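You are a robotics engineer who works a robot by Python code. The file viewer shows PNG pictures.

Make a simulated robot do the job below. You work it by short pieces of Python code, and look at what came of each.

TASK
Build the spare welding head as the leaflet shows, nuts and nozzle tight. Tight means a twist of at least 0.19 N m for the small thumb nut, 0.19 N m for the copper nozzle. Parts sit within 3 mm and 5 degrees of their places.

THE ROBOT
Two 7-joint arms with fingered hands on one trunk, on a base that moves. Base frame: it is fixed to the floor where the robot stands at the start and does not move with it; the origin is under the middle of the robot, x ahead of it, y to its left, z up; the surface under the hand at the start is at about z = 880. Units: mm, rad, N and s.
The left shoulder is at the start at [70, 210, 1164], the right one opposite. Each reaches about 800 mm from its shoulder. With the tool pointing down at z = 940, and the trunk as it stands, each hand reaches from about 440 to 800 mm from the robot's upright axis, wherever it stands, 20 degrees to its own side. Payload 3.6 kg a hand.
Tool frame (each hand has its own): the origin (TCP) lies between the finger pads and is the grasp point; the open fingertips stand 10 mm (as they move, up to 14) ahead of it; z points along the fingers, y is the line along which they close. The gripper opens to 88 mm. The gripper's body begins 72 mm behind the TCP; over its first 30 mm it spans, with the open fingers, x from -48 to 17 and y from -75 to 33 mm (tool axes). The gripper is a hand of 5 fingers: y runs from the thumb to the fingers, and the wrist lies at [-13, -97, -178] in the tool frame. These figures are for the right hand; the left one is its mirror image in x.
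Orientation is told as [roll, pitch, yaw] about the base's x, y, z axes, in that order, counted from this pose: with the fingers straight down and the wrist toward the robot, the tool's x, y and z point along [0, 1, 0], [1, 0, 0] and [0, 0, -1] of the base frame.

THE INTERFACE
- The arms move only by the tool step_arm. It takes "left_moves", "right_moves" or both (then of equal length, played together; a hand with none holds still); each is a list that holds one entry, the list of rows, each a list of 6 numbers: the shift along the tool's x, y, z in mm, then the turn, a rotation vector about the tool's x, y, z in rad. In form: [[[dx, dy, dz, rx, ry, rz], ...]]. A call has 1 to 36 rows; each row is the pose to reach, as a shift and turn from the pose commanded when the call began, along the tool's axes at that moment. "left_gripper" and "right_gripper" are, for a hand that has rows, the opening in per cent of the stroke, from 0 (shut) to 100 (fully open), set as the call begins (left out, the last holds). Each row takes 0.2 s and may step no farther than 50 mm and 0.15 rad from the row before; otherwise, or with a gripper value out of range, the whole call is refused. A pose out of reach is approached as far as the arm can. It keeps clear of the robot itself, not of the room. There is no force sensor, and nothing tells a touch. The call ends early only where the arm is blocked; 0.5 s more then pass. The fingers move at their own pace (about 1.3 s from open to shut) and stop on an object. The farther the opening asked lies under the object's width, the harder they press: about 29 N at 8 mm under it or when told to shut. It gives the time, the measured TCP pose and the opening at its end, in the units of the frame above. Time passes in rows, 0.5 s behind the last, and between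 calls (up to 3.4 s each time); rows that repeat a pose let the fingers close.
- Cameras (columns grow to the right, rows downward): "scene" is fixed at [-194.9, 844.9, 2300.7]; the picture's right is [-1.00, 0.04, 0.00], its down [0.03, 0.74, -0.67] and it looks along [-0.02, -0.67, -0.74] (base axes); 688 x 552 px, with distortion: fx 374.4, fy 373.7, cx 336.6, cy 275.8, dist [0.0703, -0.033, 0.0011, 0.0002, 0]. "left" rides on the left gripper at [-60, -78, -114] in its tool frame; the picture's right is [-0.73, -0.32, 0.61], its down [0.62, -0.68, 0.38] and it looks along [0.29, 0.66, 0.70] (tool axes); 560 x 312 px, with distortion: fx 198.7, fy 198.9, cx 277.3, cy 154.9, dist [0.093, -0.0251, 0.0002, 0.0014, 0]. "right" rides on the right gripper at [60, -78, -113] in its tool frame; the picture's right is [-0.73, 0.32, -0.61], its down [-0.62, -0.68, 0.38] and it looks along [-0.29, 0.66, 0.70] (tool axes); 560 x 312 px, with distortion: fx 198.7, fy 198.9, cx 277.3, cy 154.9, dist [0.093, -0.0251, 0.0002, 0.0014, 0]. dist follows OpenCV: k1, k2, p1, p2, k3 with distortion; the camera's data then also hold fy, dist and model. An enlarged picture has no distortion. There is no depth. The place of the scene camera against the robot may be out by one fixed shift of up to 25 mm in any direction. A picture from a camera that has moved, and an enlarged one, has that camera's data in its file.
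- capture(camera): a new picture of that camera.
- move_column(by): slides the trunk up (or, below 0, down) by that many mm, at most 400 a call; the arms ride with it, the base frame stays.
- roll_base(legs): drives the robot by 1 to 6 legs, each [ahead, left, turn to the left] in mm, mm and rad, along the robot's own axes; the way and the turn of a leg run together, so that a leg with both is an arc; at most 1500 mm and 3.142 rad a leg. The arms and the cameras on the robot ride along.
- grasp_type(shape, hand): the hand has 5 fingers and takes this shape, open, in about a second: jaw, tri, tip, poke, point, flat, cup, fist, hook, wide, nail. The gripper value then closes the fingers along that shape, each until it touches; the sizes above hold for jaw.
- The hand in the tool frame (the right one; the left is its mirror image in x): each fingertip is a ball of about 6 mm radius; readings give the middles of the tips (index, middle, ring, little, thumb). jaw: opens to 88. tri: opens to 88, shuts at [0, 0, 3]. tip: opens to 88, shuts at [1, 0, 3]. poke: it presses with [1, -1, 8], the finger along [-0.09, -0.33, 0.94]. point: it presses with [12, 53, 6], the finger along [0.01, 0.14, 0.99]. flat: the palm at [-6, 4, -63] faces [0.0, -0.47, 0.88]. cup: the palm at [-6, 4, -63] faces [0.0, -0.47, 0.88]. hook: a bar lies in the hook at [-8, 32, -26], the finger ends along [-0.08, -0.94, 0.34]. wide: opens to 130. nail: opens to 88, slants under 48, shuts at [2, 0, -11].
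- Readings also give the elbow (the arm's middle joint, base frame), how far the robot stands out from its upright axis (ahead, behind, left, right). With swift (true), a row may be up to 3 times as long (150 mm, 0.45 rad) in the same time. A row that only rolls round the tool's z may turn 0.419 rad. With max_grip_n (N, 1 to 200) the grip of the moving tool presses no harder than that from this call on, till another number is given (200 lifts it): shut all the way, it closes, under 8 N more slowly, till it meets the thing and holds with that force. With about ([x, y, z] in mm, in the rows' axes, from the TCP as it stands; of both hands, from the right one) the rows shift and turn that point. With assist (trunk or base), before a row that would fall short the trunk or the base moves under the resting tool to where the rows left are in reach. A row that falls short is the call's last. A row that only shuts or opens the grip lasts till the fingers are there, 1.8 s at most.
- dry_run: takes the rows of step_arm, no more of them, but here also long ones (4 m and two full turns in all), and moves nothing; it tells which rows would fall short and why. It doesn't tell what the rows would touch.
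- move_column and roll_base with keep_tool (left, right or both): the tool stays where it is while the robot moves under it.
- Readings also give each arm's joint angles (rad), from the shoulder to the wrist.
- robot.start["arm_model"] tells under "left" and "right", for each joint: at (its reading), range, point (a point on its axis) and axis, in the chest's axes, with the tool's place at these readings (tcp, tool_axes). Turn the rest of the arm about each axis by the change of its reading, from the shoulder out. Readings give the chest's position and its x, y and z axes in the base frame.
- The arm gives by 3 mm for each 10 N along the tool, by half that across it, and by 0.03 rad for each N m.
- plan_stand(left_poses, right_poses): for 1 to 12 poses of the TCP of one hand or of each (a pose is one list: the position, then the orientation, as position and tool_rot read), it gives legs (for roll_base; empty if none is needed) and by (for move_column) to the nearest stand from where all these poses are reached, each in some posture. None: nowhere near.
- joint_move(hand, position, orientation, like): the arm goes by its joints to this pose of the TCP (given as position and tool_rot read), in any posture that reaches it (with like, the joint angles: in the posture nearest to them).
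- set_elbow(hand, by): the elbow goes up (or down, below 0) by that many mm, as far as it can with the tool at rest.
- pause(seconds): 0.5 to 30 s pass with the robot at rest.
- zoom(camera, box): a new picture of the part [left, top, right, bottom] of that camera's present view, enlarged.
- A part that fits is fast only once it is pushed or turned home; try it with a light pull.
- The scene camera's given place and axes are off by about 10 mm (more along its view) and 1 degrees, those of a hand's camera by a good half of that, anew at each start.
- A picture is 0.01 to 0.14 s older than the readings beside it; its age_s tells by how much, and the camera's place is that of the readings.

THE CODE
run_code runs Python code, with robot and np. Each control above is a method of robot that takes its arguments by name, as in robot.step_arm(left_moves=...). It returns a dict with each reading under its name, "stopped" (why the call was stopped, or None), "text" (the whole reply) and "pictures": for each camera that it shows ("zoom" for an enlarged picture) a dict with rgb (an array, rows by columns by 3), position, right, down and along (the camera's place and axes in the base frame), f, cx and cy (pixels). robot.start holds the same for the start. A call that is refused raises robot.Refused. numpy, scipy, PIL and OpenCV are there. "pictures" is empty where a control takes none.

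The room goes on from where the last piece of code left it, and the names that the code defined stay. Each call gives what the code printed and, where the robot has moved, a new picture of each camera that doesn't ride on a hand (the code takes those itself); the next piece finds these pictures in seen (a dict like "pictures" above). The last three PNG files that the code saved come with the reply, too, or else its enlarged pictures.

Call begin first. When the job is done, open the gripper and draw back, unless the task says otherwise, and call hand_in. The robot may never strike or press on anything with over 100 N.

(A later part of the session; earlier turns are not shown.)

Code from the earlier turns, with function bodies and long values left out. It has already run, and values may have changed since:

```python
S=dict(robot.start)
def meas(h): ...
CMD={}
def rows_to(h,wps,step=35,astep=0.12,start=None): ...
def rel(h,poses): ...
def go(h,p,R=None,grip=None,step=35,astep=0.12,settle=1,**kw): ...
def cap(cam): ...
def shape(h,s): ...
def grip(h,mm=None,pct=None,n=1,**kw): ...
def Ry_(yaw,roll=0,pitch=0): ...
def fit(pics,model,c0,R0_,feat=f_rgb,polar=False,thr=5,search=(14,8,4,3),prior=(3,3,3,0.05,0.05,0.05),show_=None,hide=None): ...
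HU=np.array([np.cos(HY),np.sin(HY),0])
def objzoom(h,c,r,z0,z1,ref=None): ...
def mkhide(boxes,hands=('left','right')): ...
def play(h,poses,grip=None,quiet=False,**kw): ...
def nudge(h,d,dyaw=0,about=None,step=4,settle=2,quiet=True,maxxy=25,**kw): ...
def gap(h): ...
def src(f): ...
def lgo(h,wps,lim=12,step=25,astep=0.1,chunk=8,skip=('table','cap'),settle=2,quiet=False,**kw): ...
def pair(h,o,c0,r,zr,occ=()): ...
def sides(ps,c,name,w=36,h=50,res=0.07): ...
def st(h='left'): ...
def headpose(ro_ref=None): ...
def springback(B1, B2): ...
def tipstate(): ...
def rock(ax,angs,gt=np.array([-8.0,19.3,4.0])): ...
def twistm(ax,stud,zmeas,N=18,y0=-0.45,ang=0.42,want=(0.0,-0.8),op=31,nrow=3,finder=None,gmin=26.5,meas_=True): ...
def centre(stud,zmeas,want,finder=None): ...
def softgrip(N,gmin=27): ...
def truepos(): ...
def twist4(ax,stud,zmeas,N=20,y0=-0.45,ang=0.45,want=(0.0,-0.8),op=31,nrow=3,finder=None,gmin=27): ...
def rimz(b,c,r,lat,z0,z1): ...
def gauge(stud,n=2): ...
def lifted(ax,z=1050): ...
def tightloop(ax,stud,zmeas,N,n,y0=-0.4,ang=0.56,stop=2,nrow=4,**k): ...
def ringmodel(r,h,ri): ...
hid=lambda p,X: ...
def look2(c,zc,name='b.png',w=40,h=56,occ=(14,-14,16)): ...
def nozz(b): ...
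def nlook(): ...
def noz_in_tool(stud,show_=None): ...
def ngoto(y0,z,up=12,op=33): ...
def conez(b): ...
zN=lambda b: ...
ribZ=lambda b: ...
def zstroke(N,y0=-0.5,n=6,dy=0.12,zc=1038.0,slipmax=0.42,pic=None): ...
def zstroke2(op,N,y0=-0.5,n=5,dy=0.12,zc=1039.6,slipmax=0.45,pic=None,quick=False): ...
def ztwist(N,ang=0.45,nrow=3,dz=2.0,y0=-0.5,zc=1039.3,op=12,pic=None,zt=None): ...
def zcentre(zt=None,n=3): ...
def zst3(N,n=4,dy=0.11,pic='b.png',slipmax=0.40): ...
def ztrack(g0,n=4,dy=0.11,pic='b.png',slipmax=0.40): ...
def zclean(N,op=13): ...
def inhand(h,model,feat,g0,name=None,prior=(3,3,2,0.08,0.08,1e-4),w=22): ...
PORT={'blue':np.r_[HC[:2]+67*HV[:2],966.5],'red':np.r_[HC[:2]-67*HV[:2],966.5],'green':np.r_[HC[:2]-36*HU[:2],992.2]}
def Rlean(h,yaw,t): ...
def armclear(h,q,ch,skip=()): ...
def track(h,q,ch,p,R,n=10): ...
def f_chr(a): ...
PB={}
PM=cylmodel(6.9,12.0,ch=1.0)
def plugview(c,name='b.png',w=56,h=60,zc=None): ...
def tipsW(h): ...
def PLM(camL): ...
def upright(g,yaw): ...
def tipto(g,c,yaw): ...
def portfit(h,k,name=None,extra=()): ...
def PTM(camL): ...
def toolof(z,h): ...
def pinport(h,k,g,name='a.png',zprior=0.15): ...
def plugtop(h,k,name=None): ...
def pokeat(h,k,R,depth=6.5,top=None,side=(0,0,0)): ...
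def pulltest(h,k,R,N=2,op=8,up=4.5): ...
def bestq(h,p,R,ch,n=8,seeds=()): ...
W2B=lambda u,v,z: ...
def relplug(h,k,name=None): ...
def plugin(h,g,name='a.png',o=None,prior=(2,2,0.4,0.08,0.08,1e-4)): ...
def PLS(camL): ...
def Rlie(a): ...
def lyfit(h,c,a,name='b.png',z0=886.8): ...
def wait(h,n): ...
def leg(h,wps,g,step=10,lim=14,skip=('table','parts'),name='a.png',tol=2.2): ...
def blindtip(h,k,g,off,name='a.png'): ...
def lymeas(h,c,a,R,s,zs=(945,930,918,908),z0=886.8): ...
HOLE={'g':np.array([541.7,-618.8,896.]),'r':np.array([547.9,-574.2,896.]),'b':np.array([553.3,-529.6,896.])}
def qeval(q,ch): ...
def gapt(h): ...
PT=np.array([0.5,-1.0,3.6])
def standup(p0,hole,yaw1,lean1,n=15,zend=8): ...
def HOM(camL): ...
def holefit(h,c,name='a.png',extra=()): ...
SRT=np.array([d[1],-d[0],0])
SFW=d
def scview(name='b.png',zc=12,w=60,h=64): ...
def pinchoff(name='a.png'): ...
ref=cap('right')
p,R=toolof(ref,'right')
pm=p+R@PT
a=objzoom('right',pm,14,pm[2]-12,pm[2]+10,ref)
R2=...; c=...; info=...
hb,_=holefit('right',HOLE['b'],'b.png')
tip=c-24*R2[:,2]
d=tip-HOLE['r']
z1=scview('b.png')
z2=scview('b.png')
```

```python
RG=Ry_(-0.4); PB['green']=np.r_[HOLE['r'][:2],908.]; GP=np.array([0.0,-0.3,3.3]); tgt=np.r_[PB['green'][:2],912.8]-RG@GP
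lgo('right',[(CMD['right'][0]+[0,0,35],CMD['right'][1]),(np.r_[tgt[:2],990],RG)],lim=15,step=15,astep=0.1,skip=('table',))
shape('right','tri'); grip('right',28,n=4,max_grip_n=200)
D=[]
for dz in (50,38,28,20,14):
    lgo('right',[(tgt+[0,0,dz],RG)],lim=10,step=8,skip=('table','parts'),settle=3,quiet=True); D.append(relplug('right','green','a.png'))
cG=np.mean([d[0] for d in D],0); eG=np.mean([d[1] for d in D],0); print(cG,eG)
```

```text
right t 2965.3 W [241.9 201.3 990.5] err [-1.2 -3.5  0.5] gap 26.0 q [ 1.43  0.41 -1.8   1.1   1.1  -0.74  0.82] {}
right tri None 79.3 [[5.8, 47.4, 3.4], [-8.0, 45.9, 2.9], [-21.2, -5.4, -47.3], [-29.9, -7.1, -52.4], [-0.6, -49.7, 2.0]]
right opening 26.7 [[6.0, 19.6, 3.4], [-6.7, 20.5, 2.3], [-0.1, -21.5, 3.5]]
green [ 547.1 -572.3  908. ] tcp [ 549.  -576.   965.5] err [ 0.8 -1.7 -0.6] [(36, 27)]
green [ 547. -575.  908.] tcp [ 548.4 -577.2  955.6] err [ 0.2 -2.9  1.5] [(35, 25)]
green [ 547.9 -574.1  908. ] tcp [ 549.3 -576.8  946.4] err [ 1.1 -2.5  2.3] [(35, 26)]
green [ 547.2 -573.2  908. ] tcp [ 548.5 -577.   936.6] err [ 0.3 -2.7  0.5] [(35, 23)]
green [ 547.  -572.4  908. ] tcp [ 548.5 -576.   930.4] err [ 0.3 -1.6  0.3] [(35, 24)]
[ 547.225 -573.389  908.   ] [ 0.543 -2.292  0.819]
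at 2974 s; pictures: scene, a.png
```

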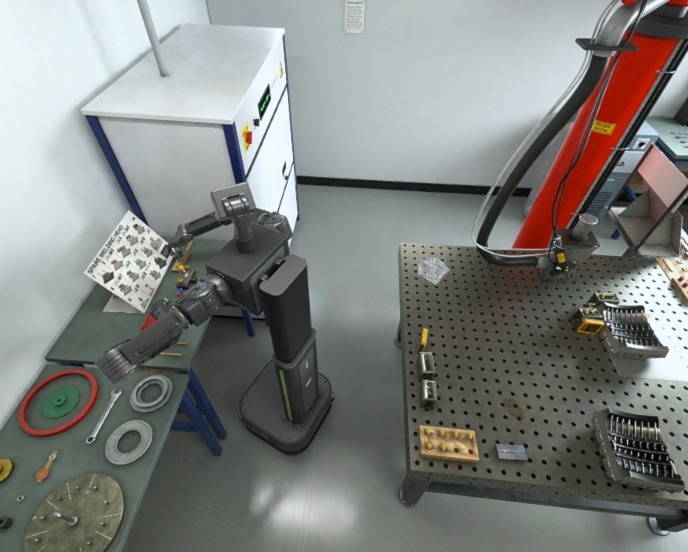

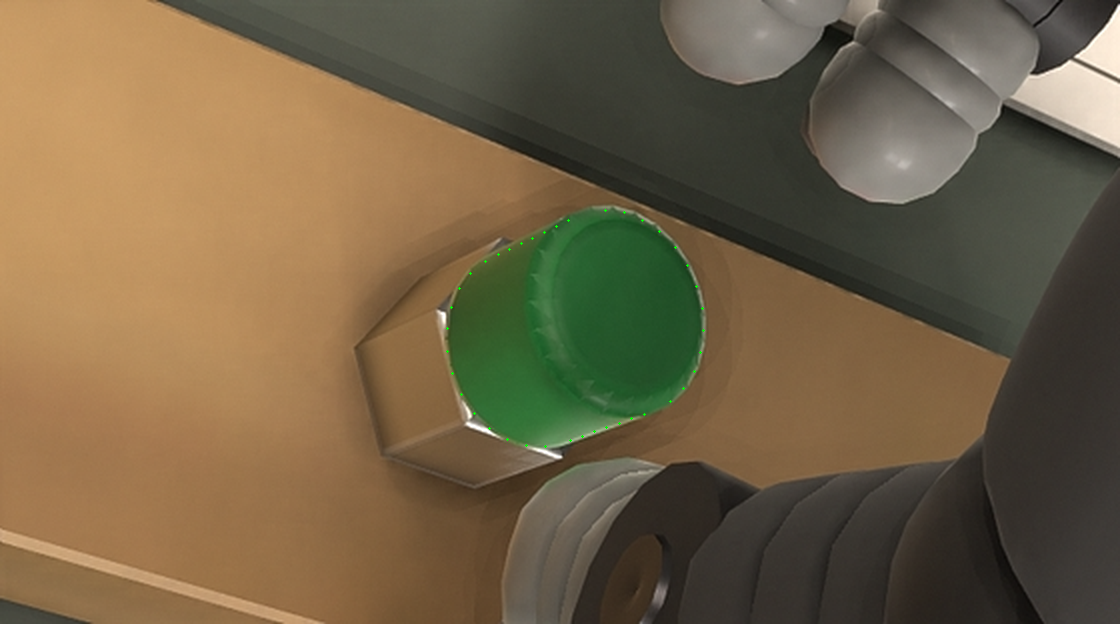

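```python
tgt=np.r_[cG[:2],912.6]-RG@GP
go('right',tgt-eG+[0,0,9],RG,step=3,settle=1,quiet=True); go('right',tgt-eG,RG,step=3,settle=2,quiet=True)
relplug('right','green')
grip('right',pct=0,n=4,max_grip_n=5); st('right')
nudge('right',[0,0,9],step=3,settle=1)
g=(np.array([0,0,32.0]),np.diag([1.,-1,-1]))
for i in range(4):
    g=plugin('right',g,'a.png'); print('   t',S['t'],'top',(g[0]+30*g[1][:,2]).round(1),np.array(S['right_fingertips'])[[0,1,4]].tolist())
    if gap('right')<17 or abs(g[0][0]+30*g[1][0,2])>3: break
    if i<3: p,R=CMD['right']; play('right',[(p+[0,0,d_],R) for d_ in (-3,-6,-3,0,-3,-6,-3,0,0)],quiet=True)
```

```text
green [ 546.3 -571.7  908. ] tcp [ 547.7 -572.8  914. ] err [ 0.7 -1.6 -1.1] [(31, 18)]
right opening 6.6 [[7.9, 8.9, 3.8], [-7.1, 10.2, 4.0], [-0.2, -10.7, 1.5]]
t 2977.7 tcp [ 547.9 -572.7  915.6] cmd [ 547.  -571.2  915.1] yaw -0.402 cmd -0.400 gap 20.2 q [ 1.3   0.32 -1.84  0.92  1.06 -0.6   0.82]
tip in tool [-1.2  0.5 31.9] axis [ 0.028 -0.012 -1.   ] world [ 548.2 -575.   890.8] [0.001 0.027 1.   ] [(27, 21)] gap 20.2
   t 2978.9 top [-0.4  0.2  1.9] [[7.9, 8.9, 3.8], [-7.1, 10.2, 4.0], [-0.2, -10.7, 1.5]]
tip in tool [-1.1  0.1 31.8] axis [ 0.025  0.001 -1.   ] world [ 548.  -574.7  891.3] [0.012 0.02  1.   ] [(27, 23)] gap 20.1
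   t 2980.8 top [-0.4  0.2  1.8] [[7.9, 8.9, 3.8], [-6.9, 9.9, 2.8], [-0.2, -10.7, 1.5]]
tip in tool [-0.9  0.2 31.8] axis [ 0.013 -0.007 -1.   ] world [ 546.3 -575.2  893. ] [0.003 0.012 1.   ] [(27, 21)] gap 20.4
   t 2982.9 top [-0.5 -0.   1.8] [[7.9, 8.9, 3.8], [-8.5, 10.6, 3.0], [-0.2, -10.7, 1.5]]
tip in tool [-0.6 -0.4 31.8] axis [-0.011  0.008 -1.   ] world [ 547.6 -573.9  894. ] [ 0.005 -0.015  1.   ] [(28, 20)] gap 20.1
   t 2985.0 top [-0.9 -0.2  1.8] [[7.8, 8.9, 3.2], [-8.5, 10.6, 3.0], [0.4, -10.4, 3.4]]
at 2985 s; pictures: scene, a.png
```

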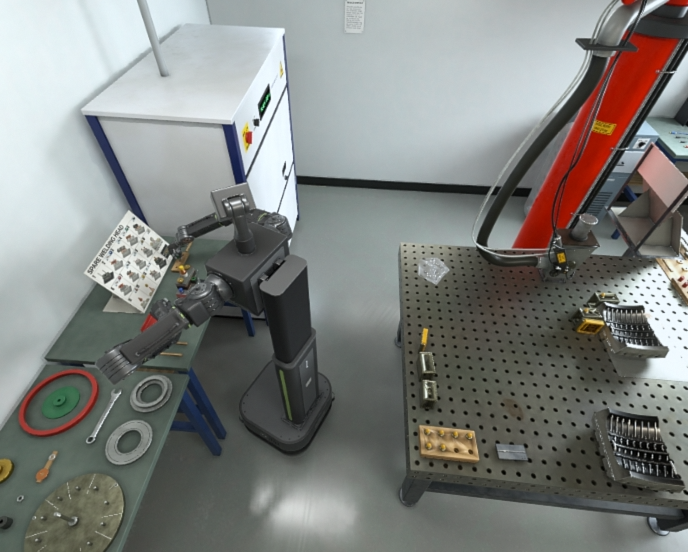

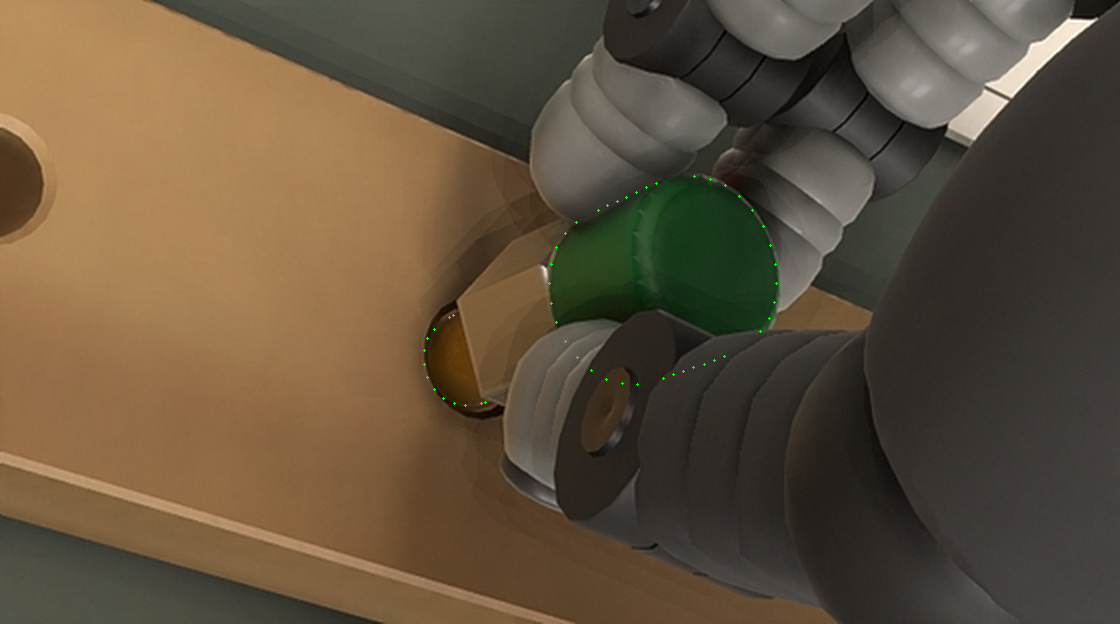

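```python
nudge('right',[0,0,-9],step=3,settle=1); grip('right',26,n=3,max_grip_n=200)
nudge('right',-RG@np.array([1.3,0,0]),step=2,settle=2); c,_=relplug('right','green'); p,R=toolof(cap('right'),'right'); print('plug in tool',(R.T@(c+[0,0,4.6]-p)).round(1))
grip('right',pct=0,n=5,max_grip_n=4.5); st('right')
nudge('right',[0,0,9],step=3,settle=1)
g=(np.array([0,0,31.8]),np.diag([1.,-1,-1]))
for i in range(5):
    g=plugin('right',g,'a.png'); print('   t',S['t'],'top',(g[0]+30*g[1][:,2]).round(1),np.array(S['right_fingertips'])[[0,1,4]].tolist())
    if gap('right')<17 or abs(g[0][0]+30*g[1][0,2])>3: break
    if i<4: p,R=CMD['right']; play('right',[(p+[0,0,d_],R) for d_ in (-3,-6,-3,0,-3,-6,-3,0,0)],quiet=True)
```

```text
right opening 23.7 [[8.2, 18.1, 2.9], [-7.6, 19.4, 2.8], [0.1, -19.7, 2.3]]
green [ 546.9 -573.4  908. ] tcp [ 547.1 -574.6  915.8] err [ 0.7 -2.1  0.8] [(36, 23)]
plug in tool [ 1.  -0.7  3.2]
right opening 5.4 [[8.3, 9.4, 3.8], [-5.9, 10.0, 2.9], [-0.8, -11.0, 3.5]]
t 2991.2 tcp [ 544.6 -574.   915.3] cmd [ 546.5 -572.4  915.1] yaw -0.402 cmd -0.400 gap 20.7 q [ 1.28  0.33 -1.81  0.92  1.05 -0.62  0.81]
tip in tool [ 0.6 -0.3 31.8] axis [-0.005 -0.001 -1.   ] world [ 547.3 -575.6  891.6] [-0.001 -0.006  1.   ] [(23, 19)] gap 19.6
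   t 2992.3 top [ 0.5 -0.4  1.8] [[8.0, 8.4, 4.3], [-7.3, 8.7, 2.9], [-0.8, -11.0, 3.5]]
tip in tool [ 0.  -0.4 31.7] axis [ 0.015  0.004 -1.   ] world [ 548.2 -572.1  892. ] [0.012 0.01  1.   ] [(27, 19)] gap 19.6
   t 2994.3 top [ 0.5 -0.3  1.7] [[8.0, 8.4, 4.3], [-7.3, 8.7, 2.9], [-0.8, -11.0, 3.5]]
tip in tool [-0.7 -0.4 31.7] axis [ 0.043  0.003 -0.999] world [ 548.2 -572.2  891.9] [0.022 0.036 0.999] [(26, 23)] gap 19.6
   t 2996.6 top [ 0.6 -0.3  1.7] [[8.0, 8.4, 4.3], [-7.3, 8.7, 2.9], [-0.8, -11.0, 3.5]]
tip in tool [ 0.3  0.7 31.6] axis [ 0.003 -0.033 -0.999] world [ 548.4 -574.   893.6] [-0.028  0.012  1.   ] [(27, 21)] gap 20.2
   t 2998.9 top [ 0.4 -0.3  1.6] [[8.0, 8.4, 4.3], [-6.7, 10.1, 2.8], [-0.8, -11.0, 3.5]]
tip in tool [ 0.2  0.9 31.6] axis [ 0.014 -0.038 -0.999] world [ 547.7 -575.1  892.7] [-0.027  0.024  0.999] [(26, 20)] gap 18.4
   t 3001.3 top [ 0.7 -0.2  1.7] [[8.0, 8.4, 4.3], [-6.7, 10.1, 2.8], [0.0, -9.2, 2.9]]
at 3001 s; pictures: scene, a.png
```

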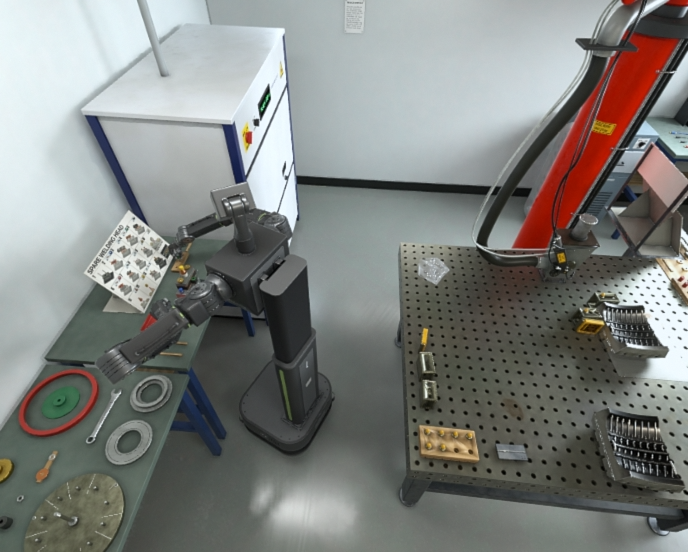

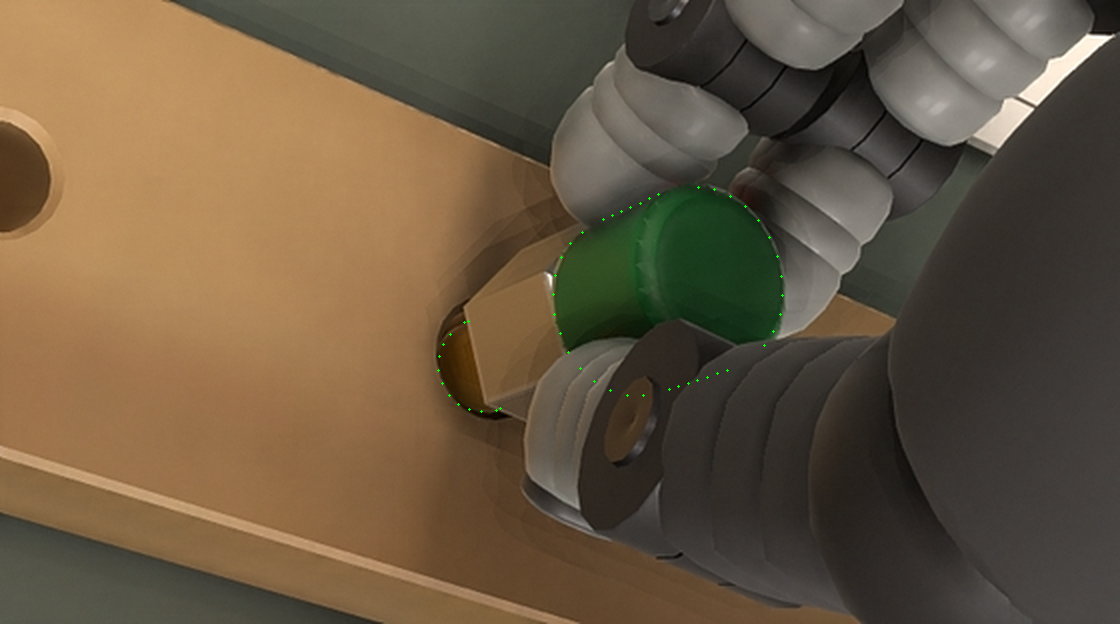

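```python
gP=g; nudge('right',[0,0,12],step=4,settle=0)
gP=leg('right',[(np.array([505,-555,955.]),RG)],gP)
gP=leg('right',[tipto(gP,W2B(145,235,985),-0.7)],gP)
gP=leg('right',[tipto(gP,W2B(80,290,1025),-1.1)],gP,name='b.png'); st('right')
```

```text
tip in tool [ 0.7  0.1 31.6] axis [ 0.001 -0.007 -1.   ] world [ 506.1 -556.4  923. ] [-0.004  0.001  1.   ] [(31, 30)] gap 19.3
   t 3004.1 top [ 0.7 -0.1  1.6] [[8.1, 10.1, 4.2], [-6.7, 10.1, 2.8], [0.0, -9.2, 2.9]]
tip in tool [-0.2 -0.1 31.6] axis [ 0.022 -0.007 -1.   ] world [ 450.5 -530.8  985.2] [0.014 0.019 1.   ] [(28, 24)] gap 21.0
   t 3007.1 top [ 0.4 -0.3  1.6] [[7.6, 8.9, 4.0], [-6.7, 10.1, 2.8], [-0.5, -11.5, 3.1]]
tip in tool [-0.1 -1.7 31.7] axis [ 0.035  0.054 -0.998] world [ 395.4 -467.6 1026.9] [ 0.038 -0.048  0.998] [(34, 30)] gap 19.9
   t 3009.8 top [ 0.9 -0.   1.8] [[8.4, 10.6, 3.7], [-7.9, 8.9, 4.7], [-0.2, -10.2, 2.9]]
t 3009.8 tcp [ 394.1 -469.2 1057.1] cmd [ 393.1 -467.  1056.6] yaw -1.100 cmd -1.100 gap 19.9 q [ 1.84  0.49 -2.11  2.03  1.02 -1.41  2.2 ]
at 3010 s; pictures: scene, a.png, b.png
```

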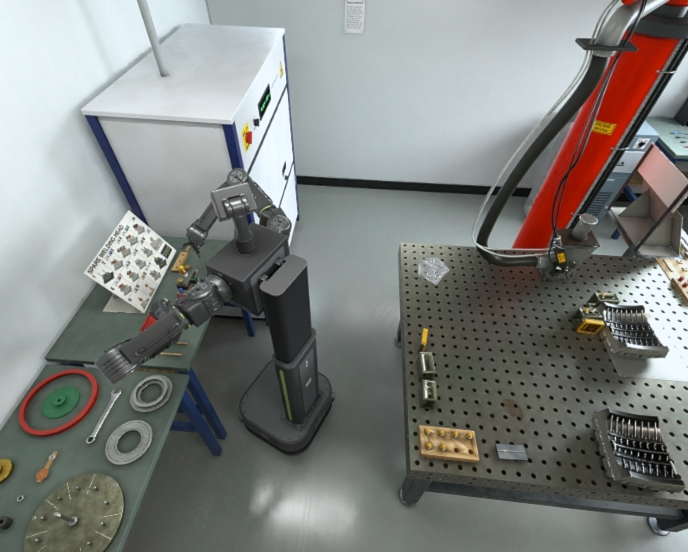

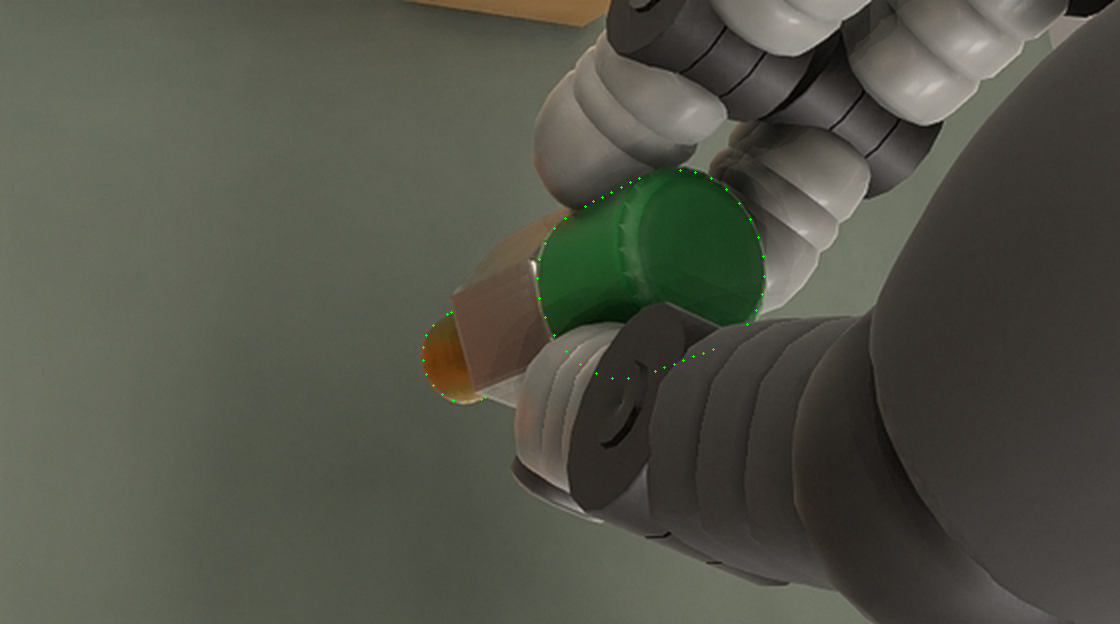

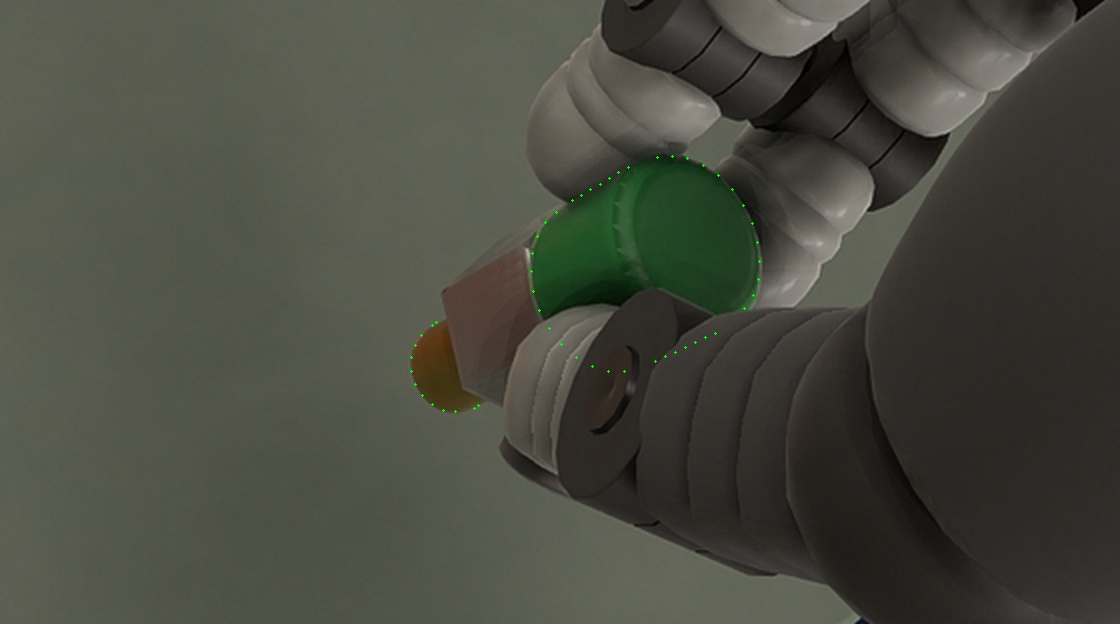

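```python
def tipto2(g,c,R): return np.array(c,float)-R@g[0],R
YGR=-1.5; RGp=Rlean('right',YGR,0.025)
wp=[tipto2(gP,W2B(60,345,1030),Rlean('right',-1.35,0.025)),tipto2(gP,W2B(60,395,1022),RGp),tipto2(gP,PORT['green']-4*HU+[0,0,20],RGp)]
ps=rows_to('right',wp+[tipto2(gP,PORT['green']+[0,0,-6],RGp)],10,0.06); t=robot.dry_run(right_moves=[rel('right',ps)])['text']; print(t[:200]); assert 'every row' in t
gP=leg('right',wp[:1],gP,lim=12); st('right')
gP=leg('right',wp[1:],gP,lim=8); st('right')
def look3(k,zc,name='b.png',w=44,h=60):
    c0=np.r_[PORT[k][:2],zc]; a,b,dh,tcp=pair('right','left',c0,w/2-4,(-h/2+4,h/2-4),[(c0,np.eye(3),np.array([-9,-9,-14.]),np.array([9,9,40.]))]); sides((a,b),c0,name,w,h,0.075); return a,b
gP,d1,d2=pinport('right','green',gP,'a.png'); a,b=look3('green',1012)
```

```text
every row is in reach
right fingertips at the last pose, as now bent (base frame): [[417.0, -372.0, 1015.0], [401.0, -372.0, 1014.0], [385.0, -360.0, 1071.0], [375.0, -359.0, 1074.0], [407.0, -353.0, 
tip in tool [-0.6 -0.2 31.7] axis [ 0.028  0.015 -1.   ] world [ 380.7 -414.5 1032.2] [ 0.005 -0.012  1.   ] [(31, 30)] gap 19.4
   t 3011.7 top [0.3 0.2 1.7] [[8.3, 9.3, 4.5], [-7.1, 9.3, 2.4], [-1.1, -10.1, 3.5]]
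t 3011.7 tcp [ 378.7 -413.5 1063.6] cmd [ 379.5 -411.3 1061.7] yaw -1.350 cmd -1.350 gap 19.4 q [ 2.    0.2  -2.23  2.03  1.32 -1.42  2.6 ]
tip in tool [ 0.8 -0.2 31.7] axis [-0.008  0.003 -1.   ] world [ 407.9 -363.  1011.1] [-0.037 -0.005  0.999] [(31, 30)] gap 19.9
   t 3014.2 top [ 0.6 -0.1  1.7] [[8.3, 9.3, 4.5], [-8.3, 10.2, 3.4], [-1.1, -10.1, 3.5]]
t 3014.2 tcp [ 405.1 -362.6 1043.1] cmd [ 404.2 -360.9 1043.9] yaw -1.500 cmd -1.500 gap 19.9 q [ 1.97 -0.05 -2.25  1.82  1.52 -1.4   2.73]
tip tool [ 0.8 -0.2 31.7] axis tool [-0.009  0.003 -1.   ] axis W [-0.038 -0.005  0.999] [(31, 31)] | port [1.13 0.99 0.  ] [(67, 50)] | head shift [-1.52 -1.16  1.18] [(688, 533)]
  tip-port (own) [-1.91 -4.26 18.89]  tip-port (head fit) [-2.3  -4.43 20.07] gap 19.9 [[8.3, 9.3, 4.5], [-8.3, 10.2, 3.4], [-1.1, -10.1, 3.5]]
  cam shift [-1.52 -1.22  0.85] [(563, 411)]
  cam shift [ 0.15  0.2  -0.5 ] [(854, 526)]
at 3014 s; pictures: scene, a.png, b.png
```

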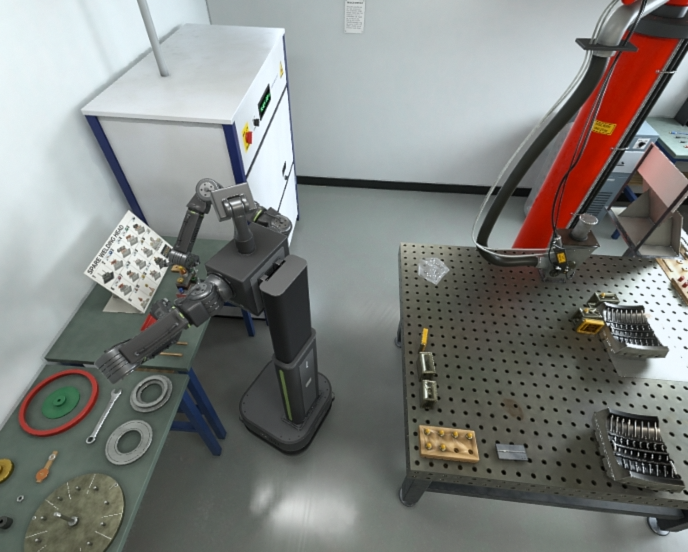

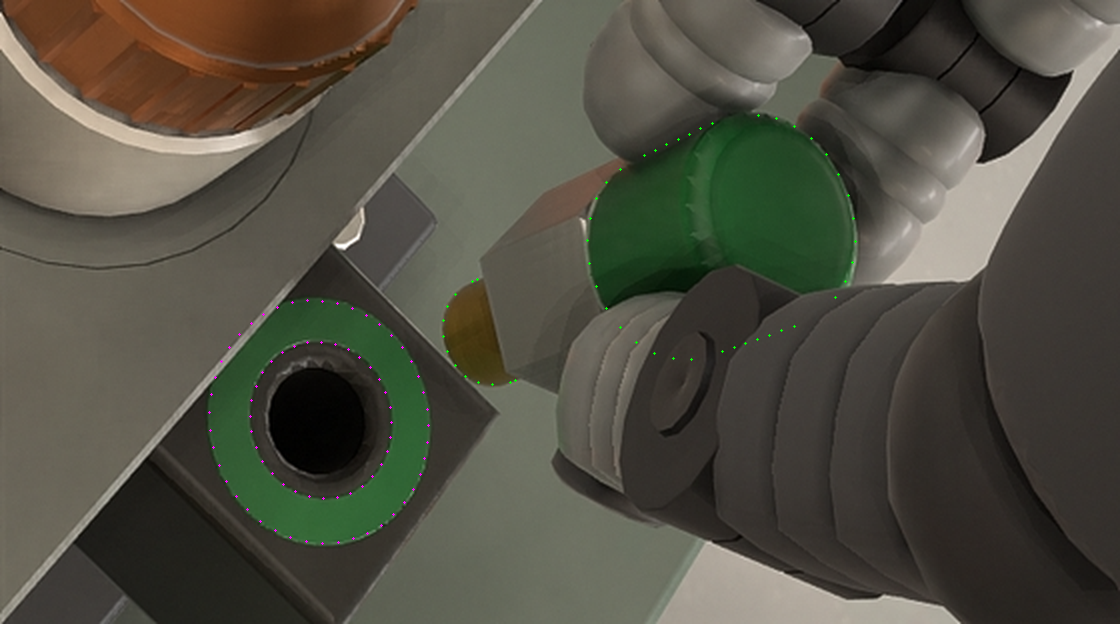

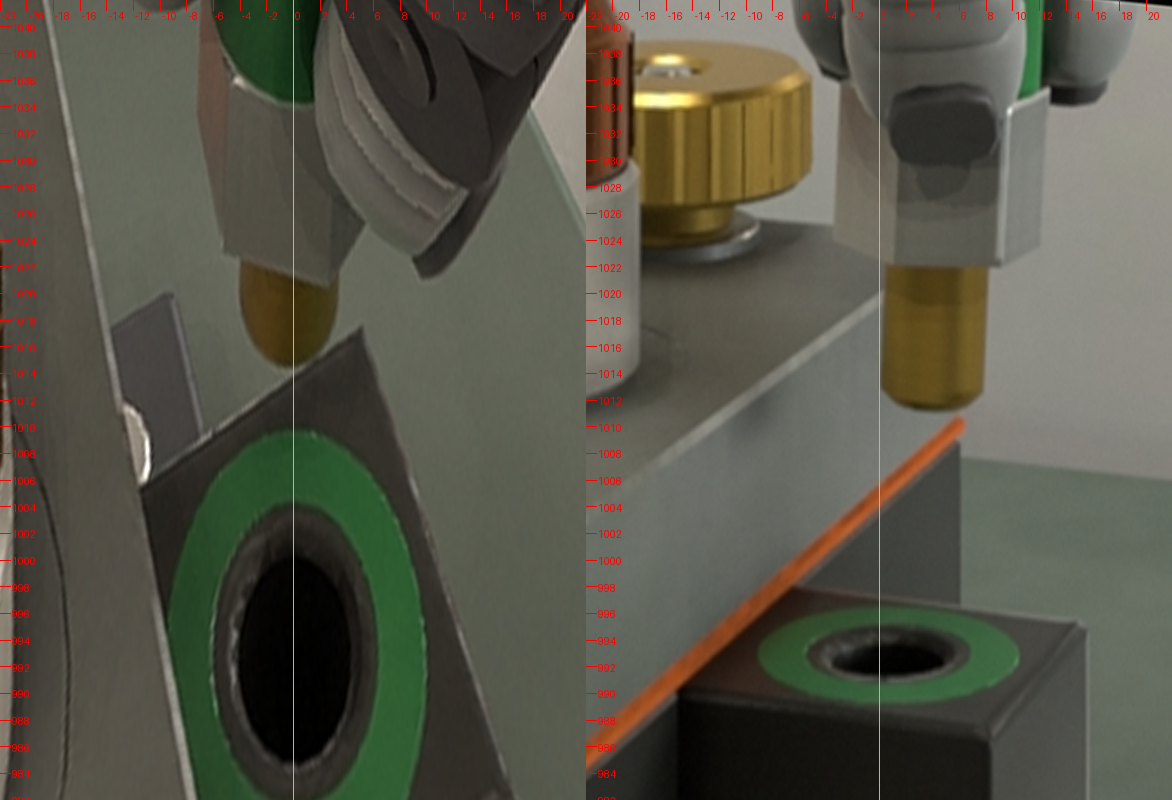

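```python
p,R=CMD['right']; tip=p+R@gP[0]; Rn=Ry_(YGR)
ps=rows_to('right',[tipto2(gP,tip+[2.3,4.5,-8],Rn),tipto2(gP,tip+[2.3,4.5,-16.5],Rn)],4.5,0.03); r=play('right',ps+[ps[-1]]*2,quiet=True); st('right')
gP,d1,d2=pinport('right','green',gP,'a.png'); a,b=look3('green',1008)
```

```text
t 3015.6 tcp [ 407.8 -356.6 1027.4] cmd [ 407.3 -356.4 1027.4] yaw -1.501 cmd -1.500 gap 19.1 q [ 1.93 -0.08 -2.26  1.77  1.52 -1.4   2.72]
tip tool [ 0.3 -1.7 31.7] axis tool [ 0.011  0.064 -0.998] axis W [ 0.016 -0.065  0.998] [(28, 25)] | port [-0.47 -0.13  0.  ] [(19, 10)] | head shift [-1.49 -0.24  0.89] [(680, 435)]
  tip-port (own) [0.86 3.28 3.37]  tip-port (head fit) [-1.1   2.92  4.27] gap 19.1 [[8.3, 9.3, 4.5], [-7.9, 9.0, 4.4], [0.1, -10.0, 2.8]]
  cam shift [-1.47 -0.26  0.87] [(617, 402)]
  cam shift [ 0.14  0.12 -0.49] [(798, 518)]
at 3016 s; pictures: scene, a.png, b.png
```

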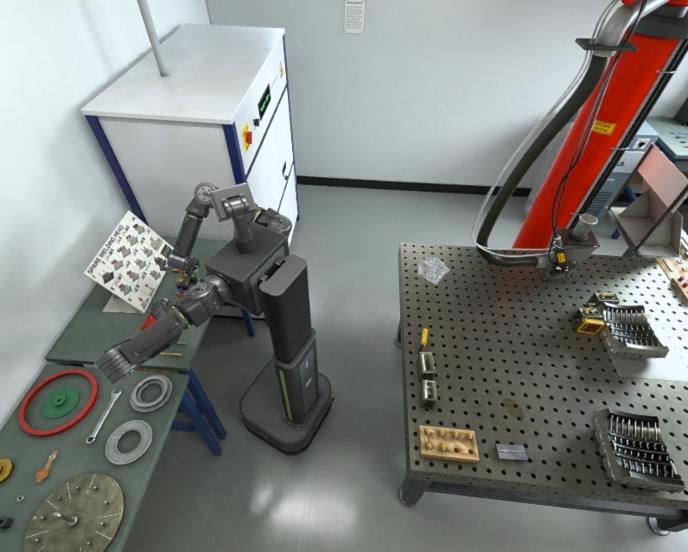

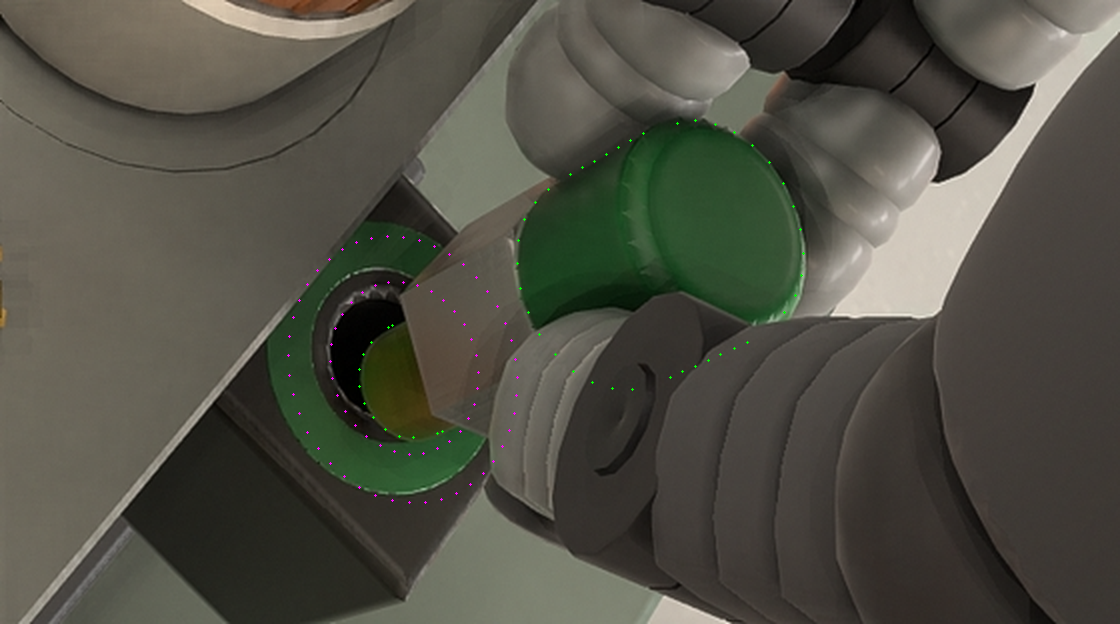

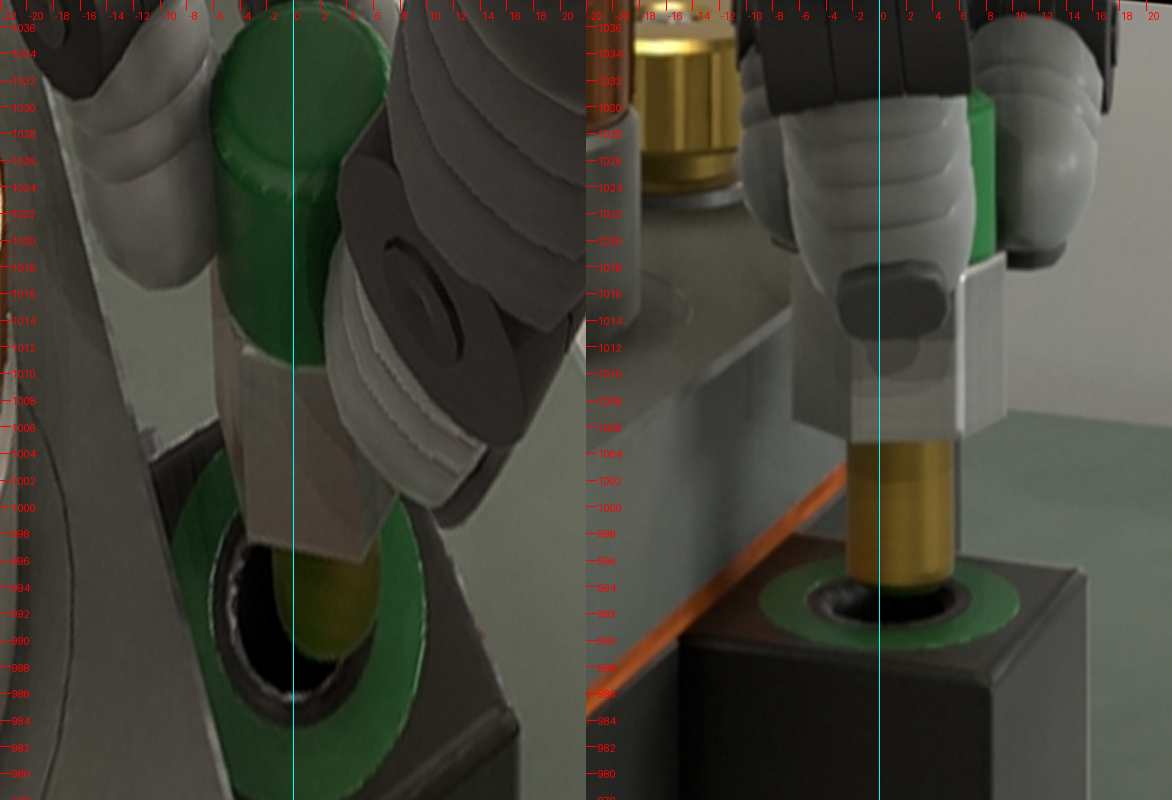

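```python
nudge('right',[1.3,-1.7,-1.2],step=2.5,settle=2); st('right'); a,b=look3('green',1008)
```

```text
t 3016.3 tcp [ 408.1 -359.  1026.2] cmd [ 408.6 -358.1 1026.2] yaw -1.501 cmd -1.500 gap 19.7 q [ 1.92 -0.08 -2.26  1.77  1.52 -1.4   2.71]
  cam shift [0.24 0.14 0.42] [(601, 355)]
  cam shift [ 0.07  0.17 -0.54] [(790, 520)]
at 3016 s; pictures: scene, b.png
```

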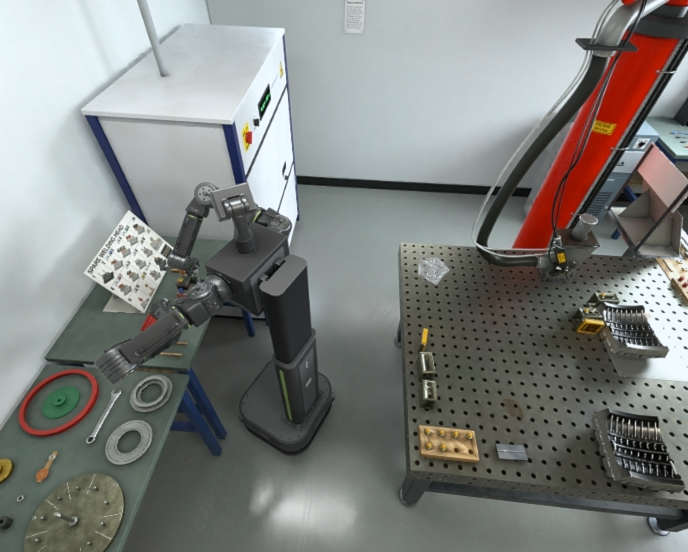

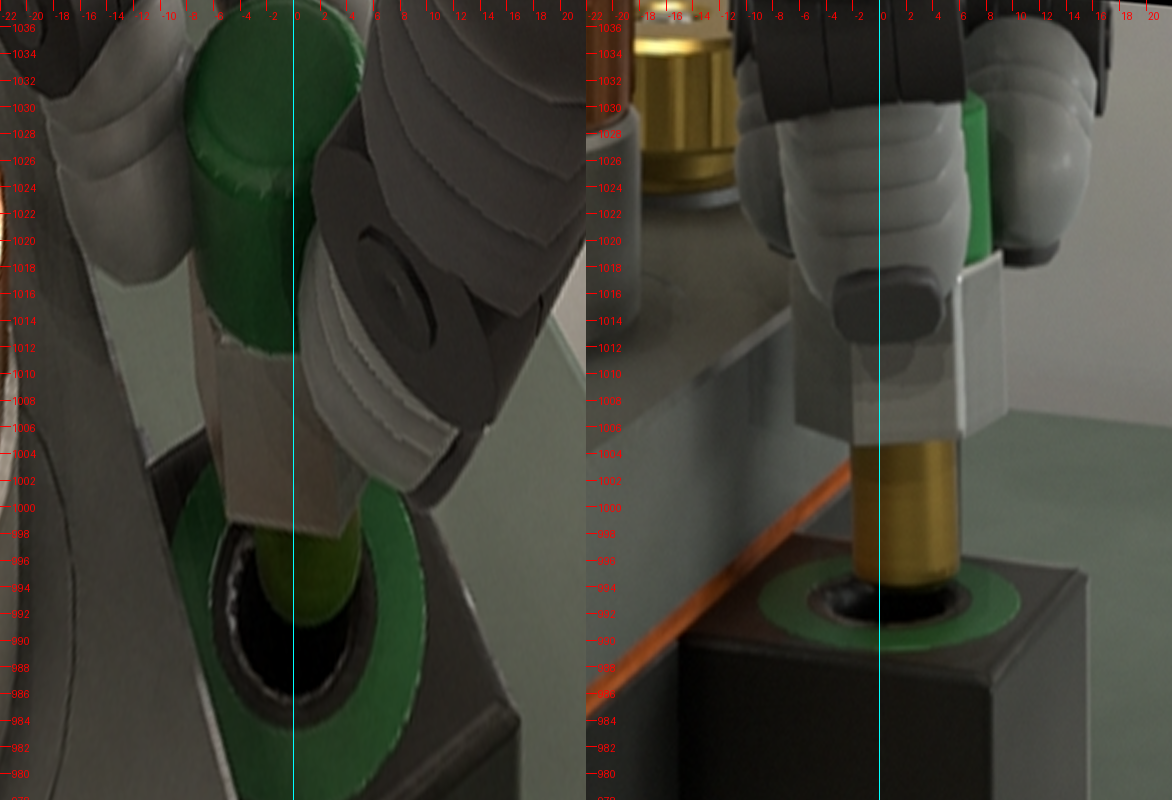

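```python
nudge('right',[1.1,0.5,-1.2],step=2.5,settle=2); st('right'); a,b=look3('green',1008)
```

```text
t 3017.0 tcp [ 408.  -358.7 1025.5] cmd [ 409.7 -357.6 1025. ] yaw -1.501 cmd -1.500 gap 19.7 q [ 1.92 -0.08 -2.26  1.76  1.52 -1.4   2.71]
  cam shift [-0.69  0.35  1.49] [(619, 383)]
  cam shift [ 0.09  0.24 -0.47] [(803, 504)]
at 3017 s; pictures: scene, b.png
```

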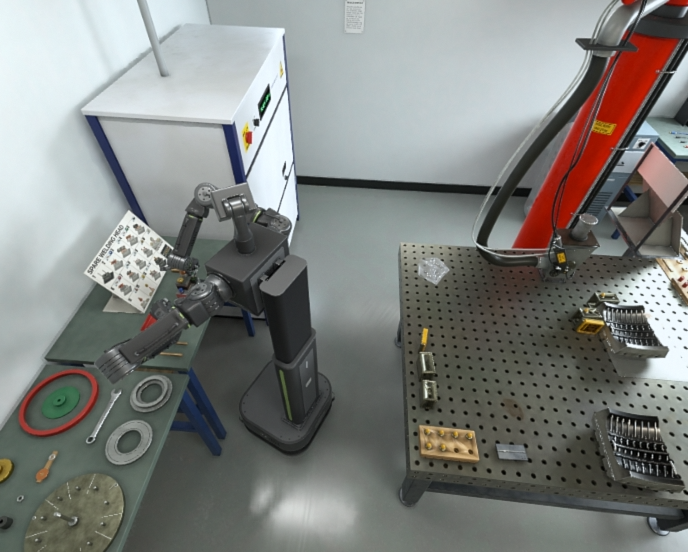

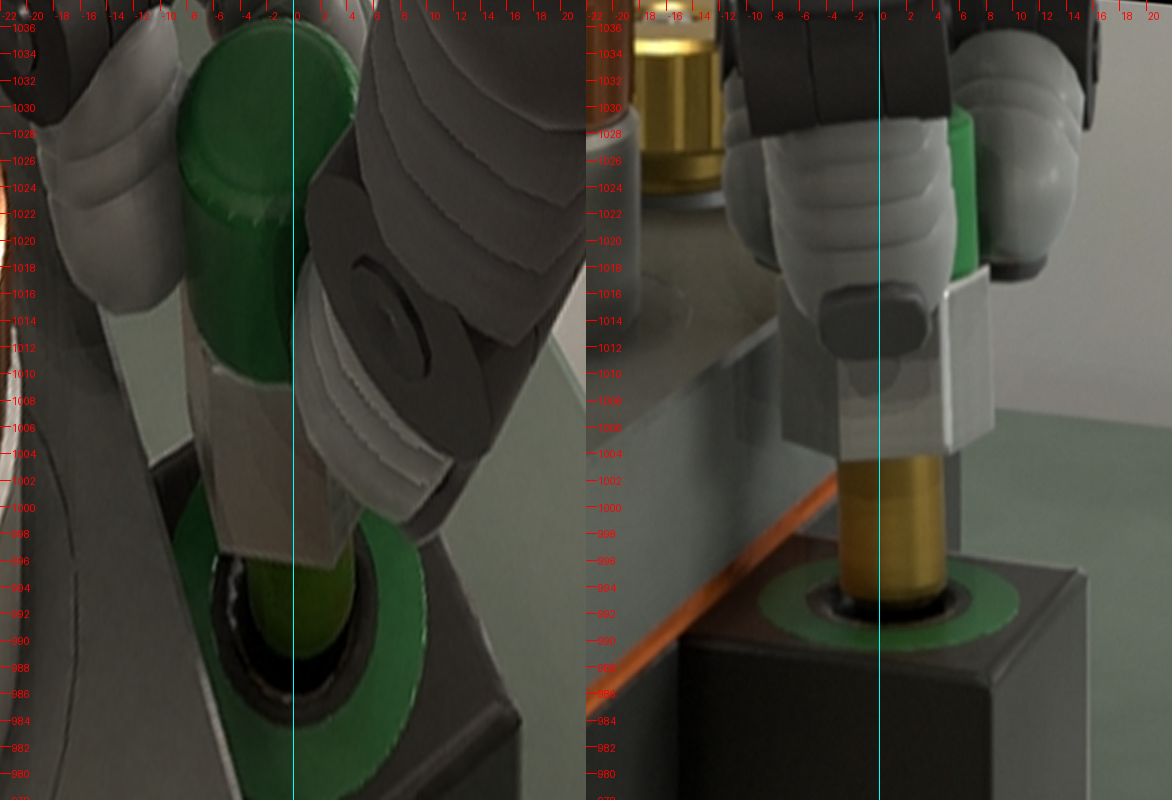

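```python
p,R=CMD['right']; r=play('right',[(p+np.array(d_),R) for d_ in ([0.1,0,-1.2],[0.1,0.2,-2.4],[0,0.7,-3.5],[0,1.2,-4.5],[0,1.2,-4.5])],quiet=True); st('right'); a,b=look3('green',1008)
```

```text
t 3018.1 tcp [ 407.7 -358.  1024.3] cmd [ 409.7 -356.4 1020.5] yaw -1.501 cmd -1.500 gap 12.1 q [ 1.91 -0.09 -2.26  1.75  1.52 -1.4   2.71]
  cam shift [-1.5   0.62  0.09] [(604, 391)]
  cam shift [-0.17  0.24 -1.79] [(787, 493)]
at 3018 s; pictures: scene, b.png
```

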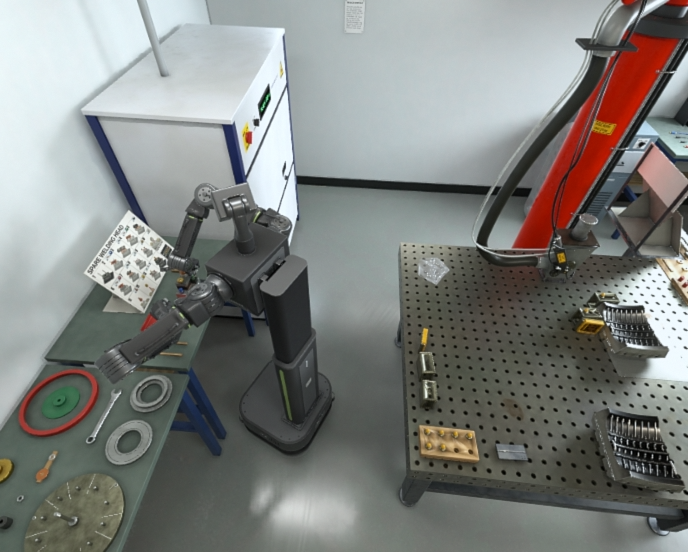

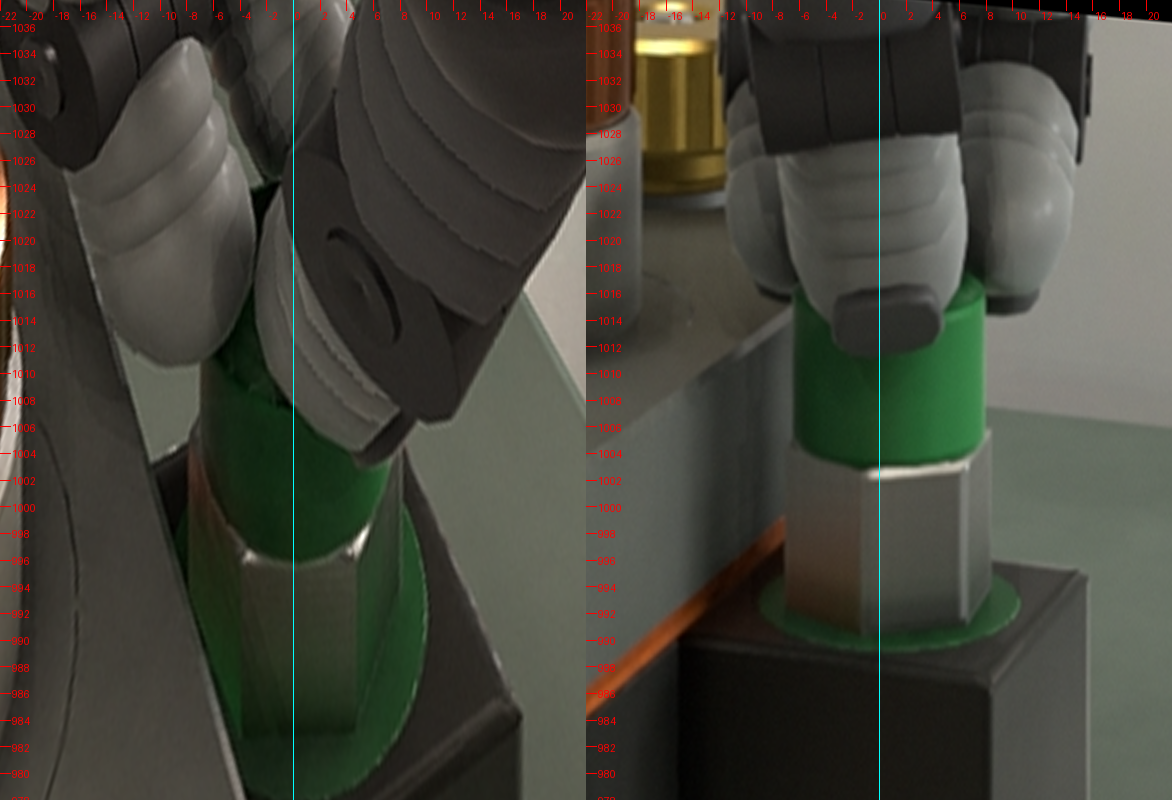

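```python
nudge('right',[0,-0.5,-2.5],step=1.2,settle=3); st('right'); print(meas('right')[0]-CMD['right'][0])
a,b=look3('green',1008,'a.png')
nudge('right',[0,0,12],step=3); grip('right',22,n=3,max_grip_n=200); nudge('right',[-6,0,25],step=6)
a,b=look3('green',1008,'b.png')
```

```text
t 3019.4 tcp [ 407.8 -357.6 1023.9] cmd [ 409.7 -356.9 1018. ] yaw -1.503 cmd -1.500 gap 12.5 q [ 1.89 -0.08 -2.25  1.75  1.5  -1.41  2.71]
[-1.919 -0.728  5.887]
  cam shift [ 0.09 -1.1   0.32] [(604, 380)]
  cam shift [-0.15 -0.22 -1.9 ] [(794, 469)]
right opening 20.5 [[7.8, 17.3, 3.3], [-7.4, 16.6, 2.7], [0.0, -18.2, 2.3]]
  cam shift [-1.53  0.    1.52] [(635, 420)]
  cam shift [-2.    0.96 -0.16] [(649, 445)]
at 3024 s; pictures: scene, a.png, b.png
```

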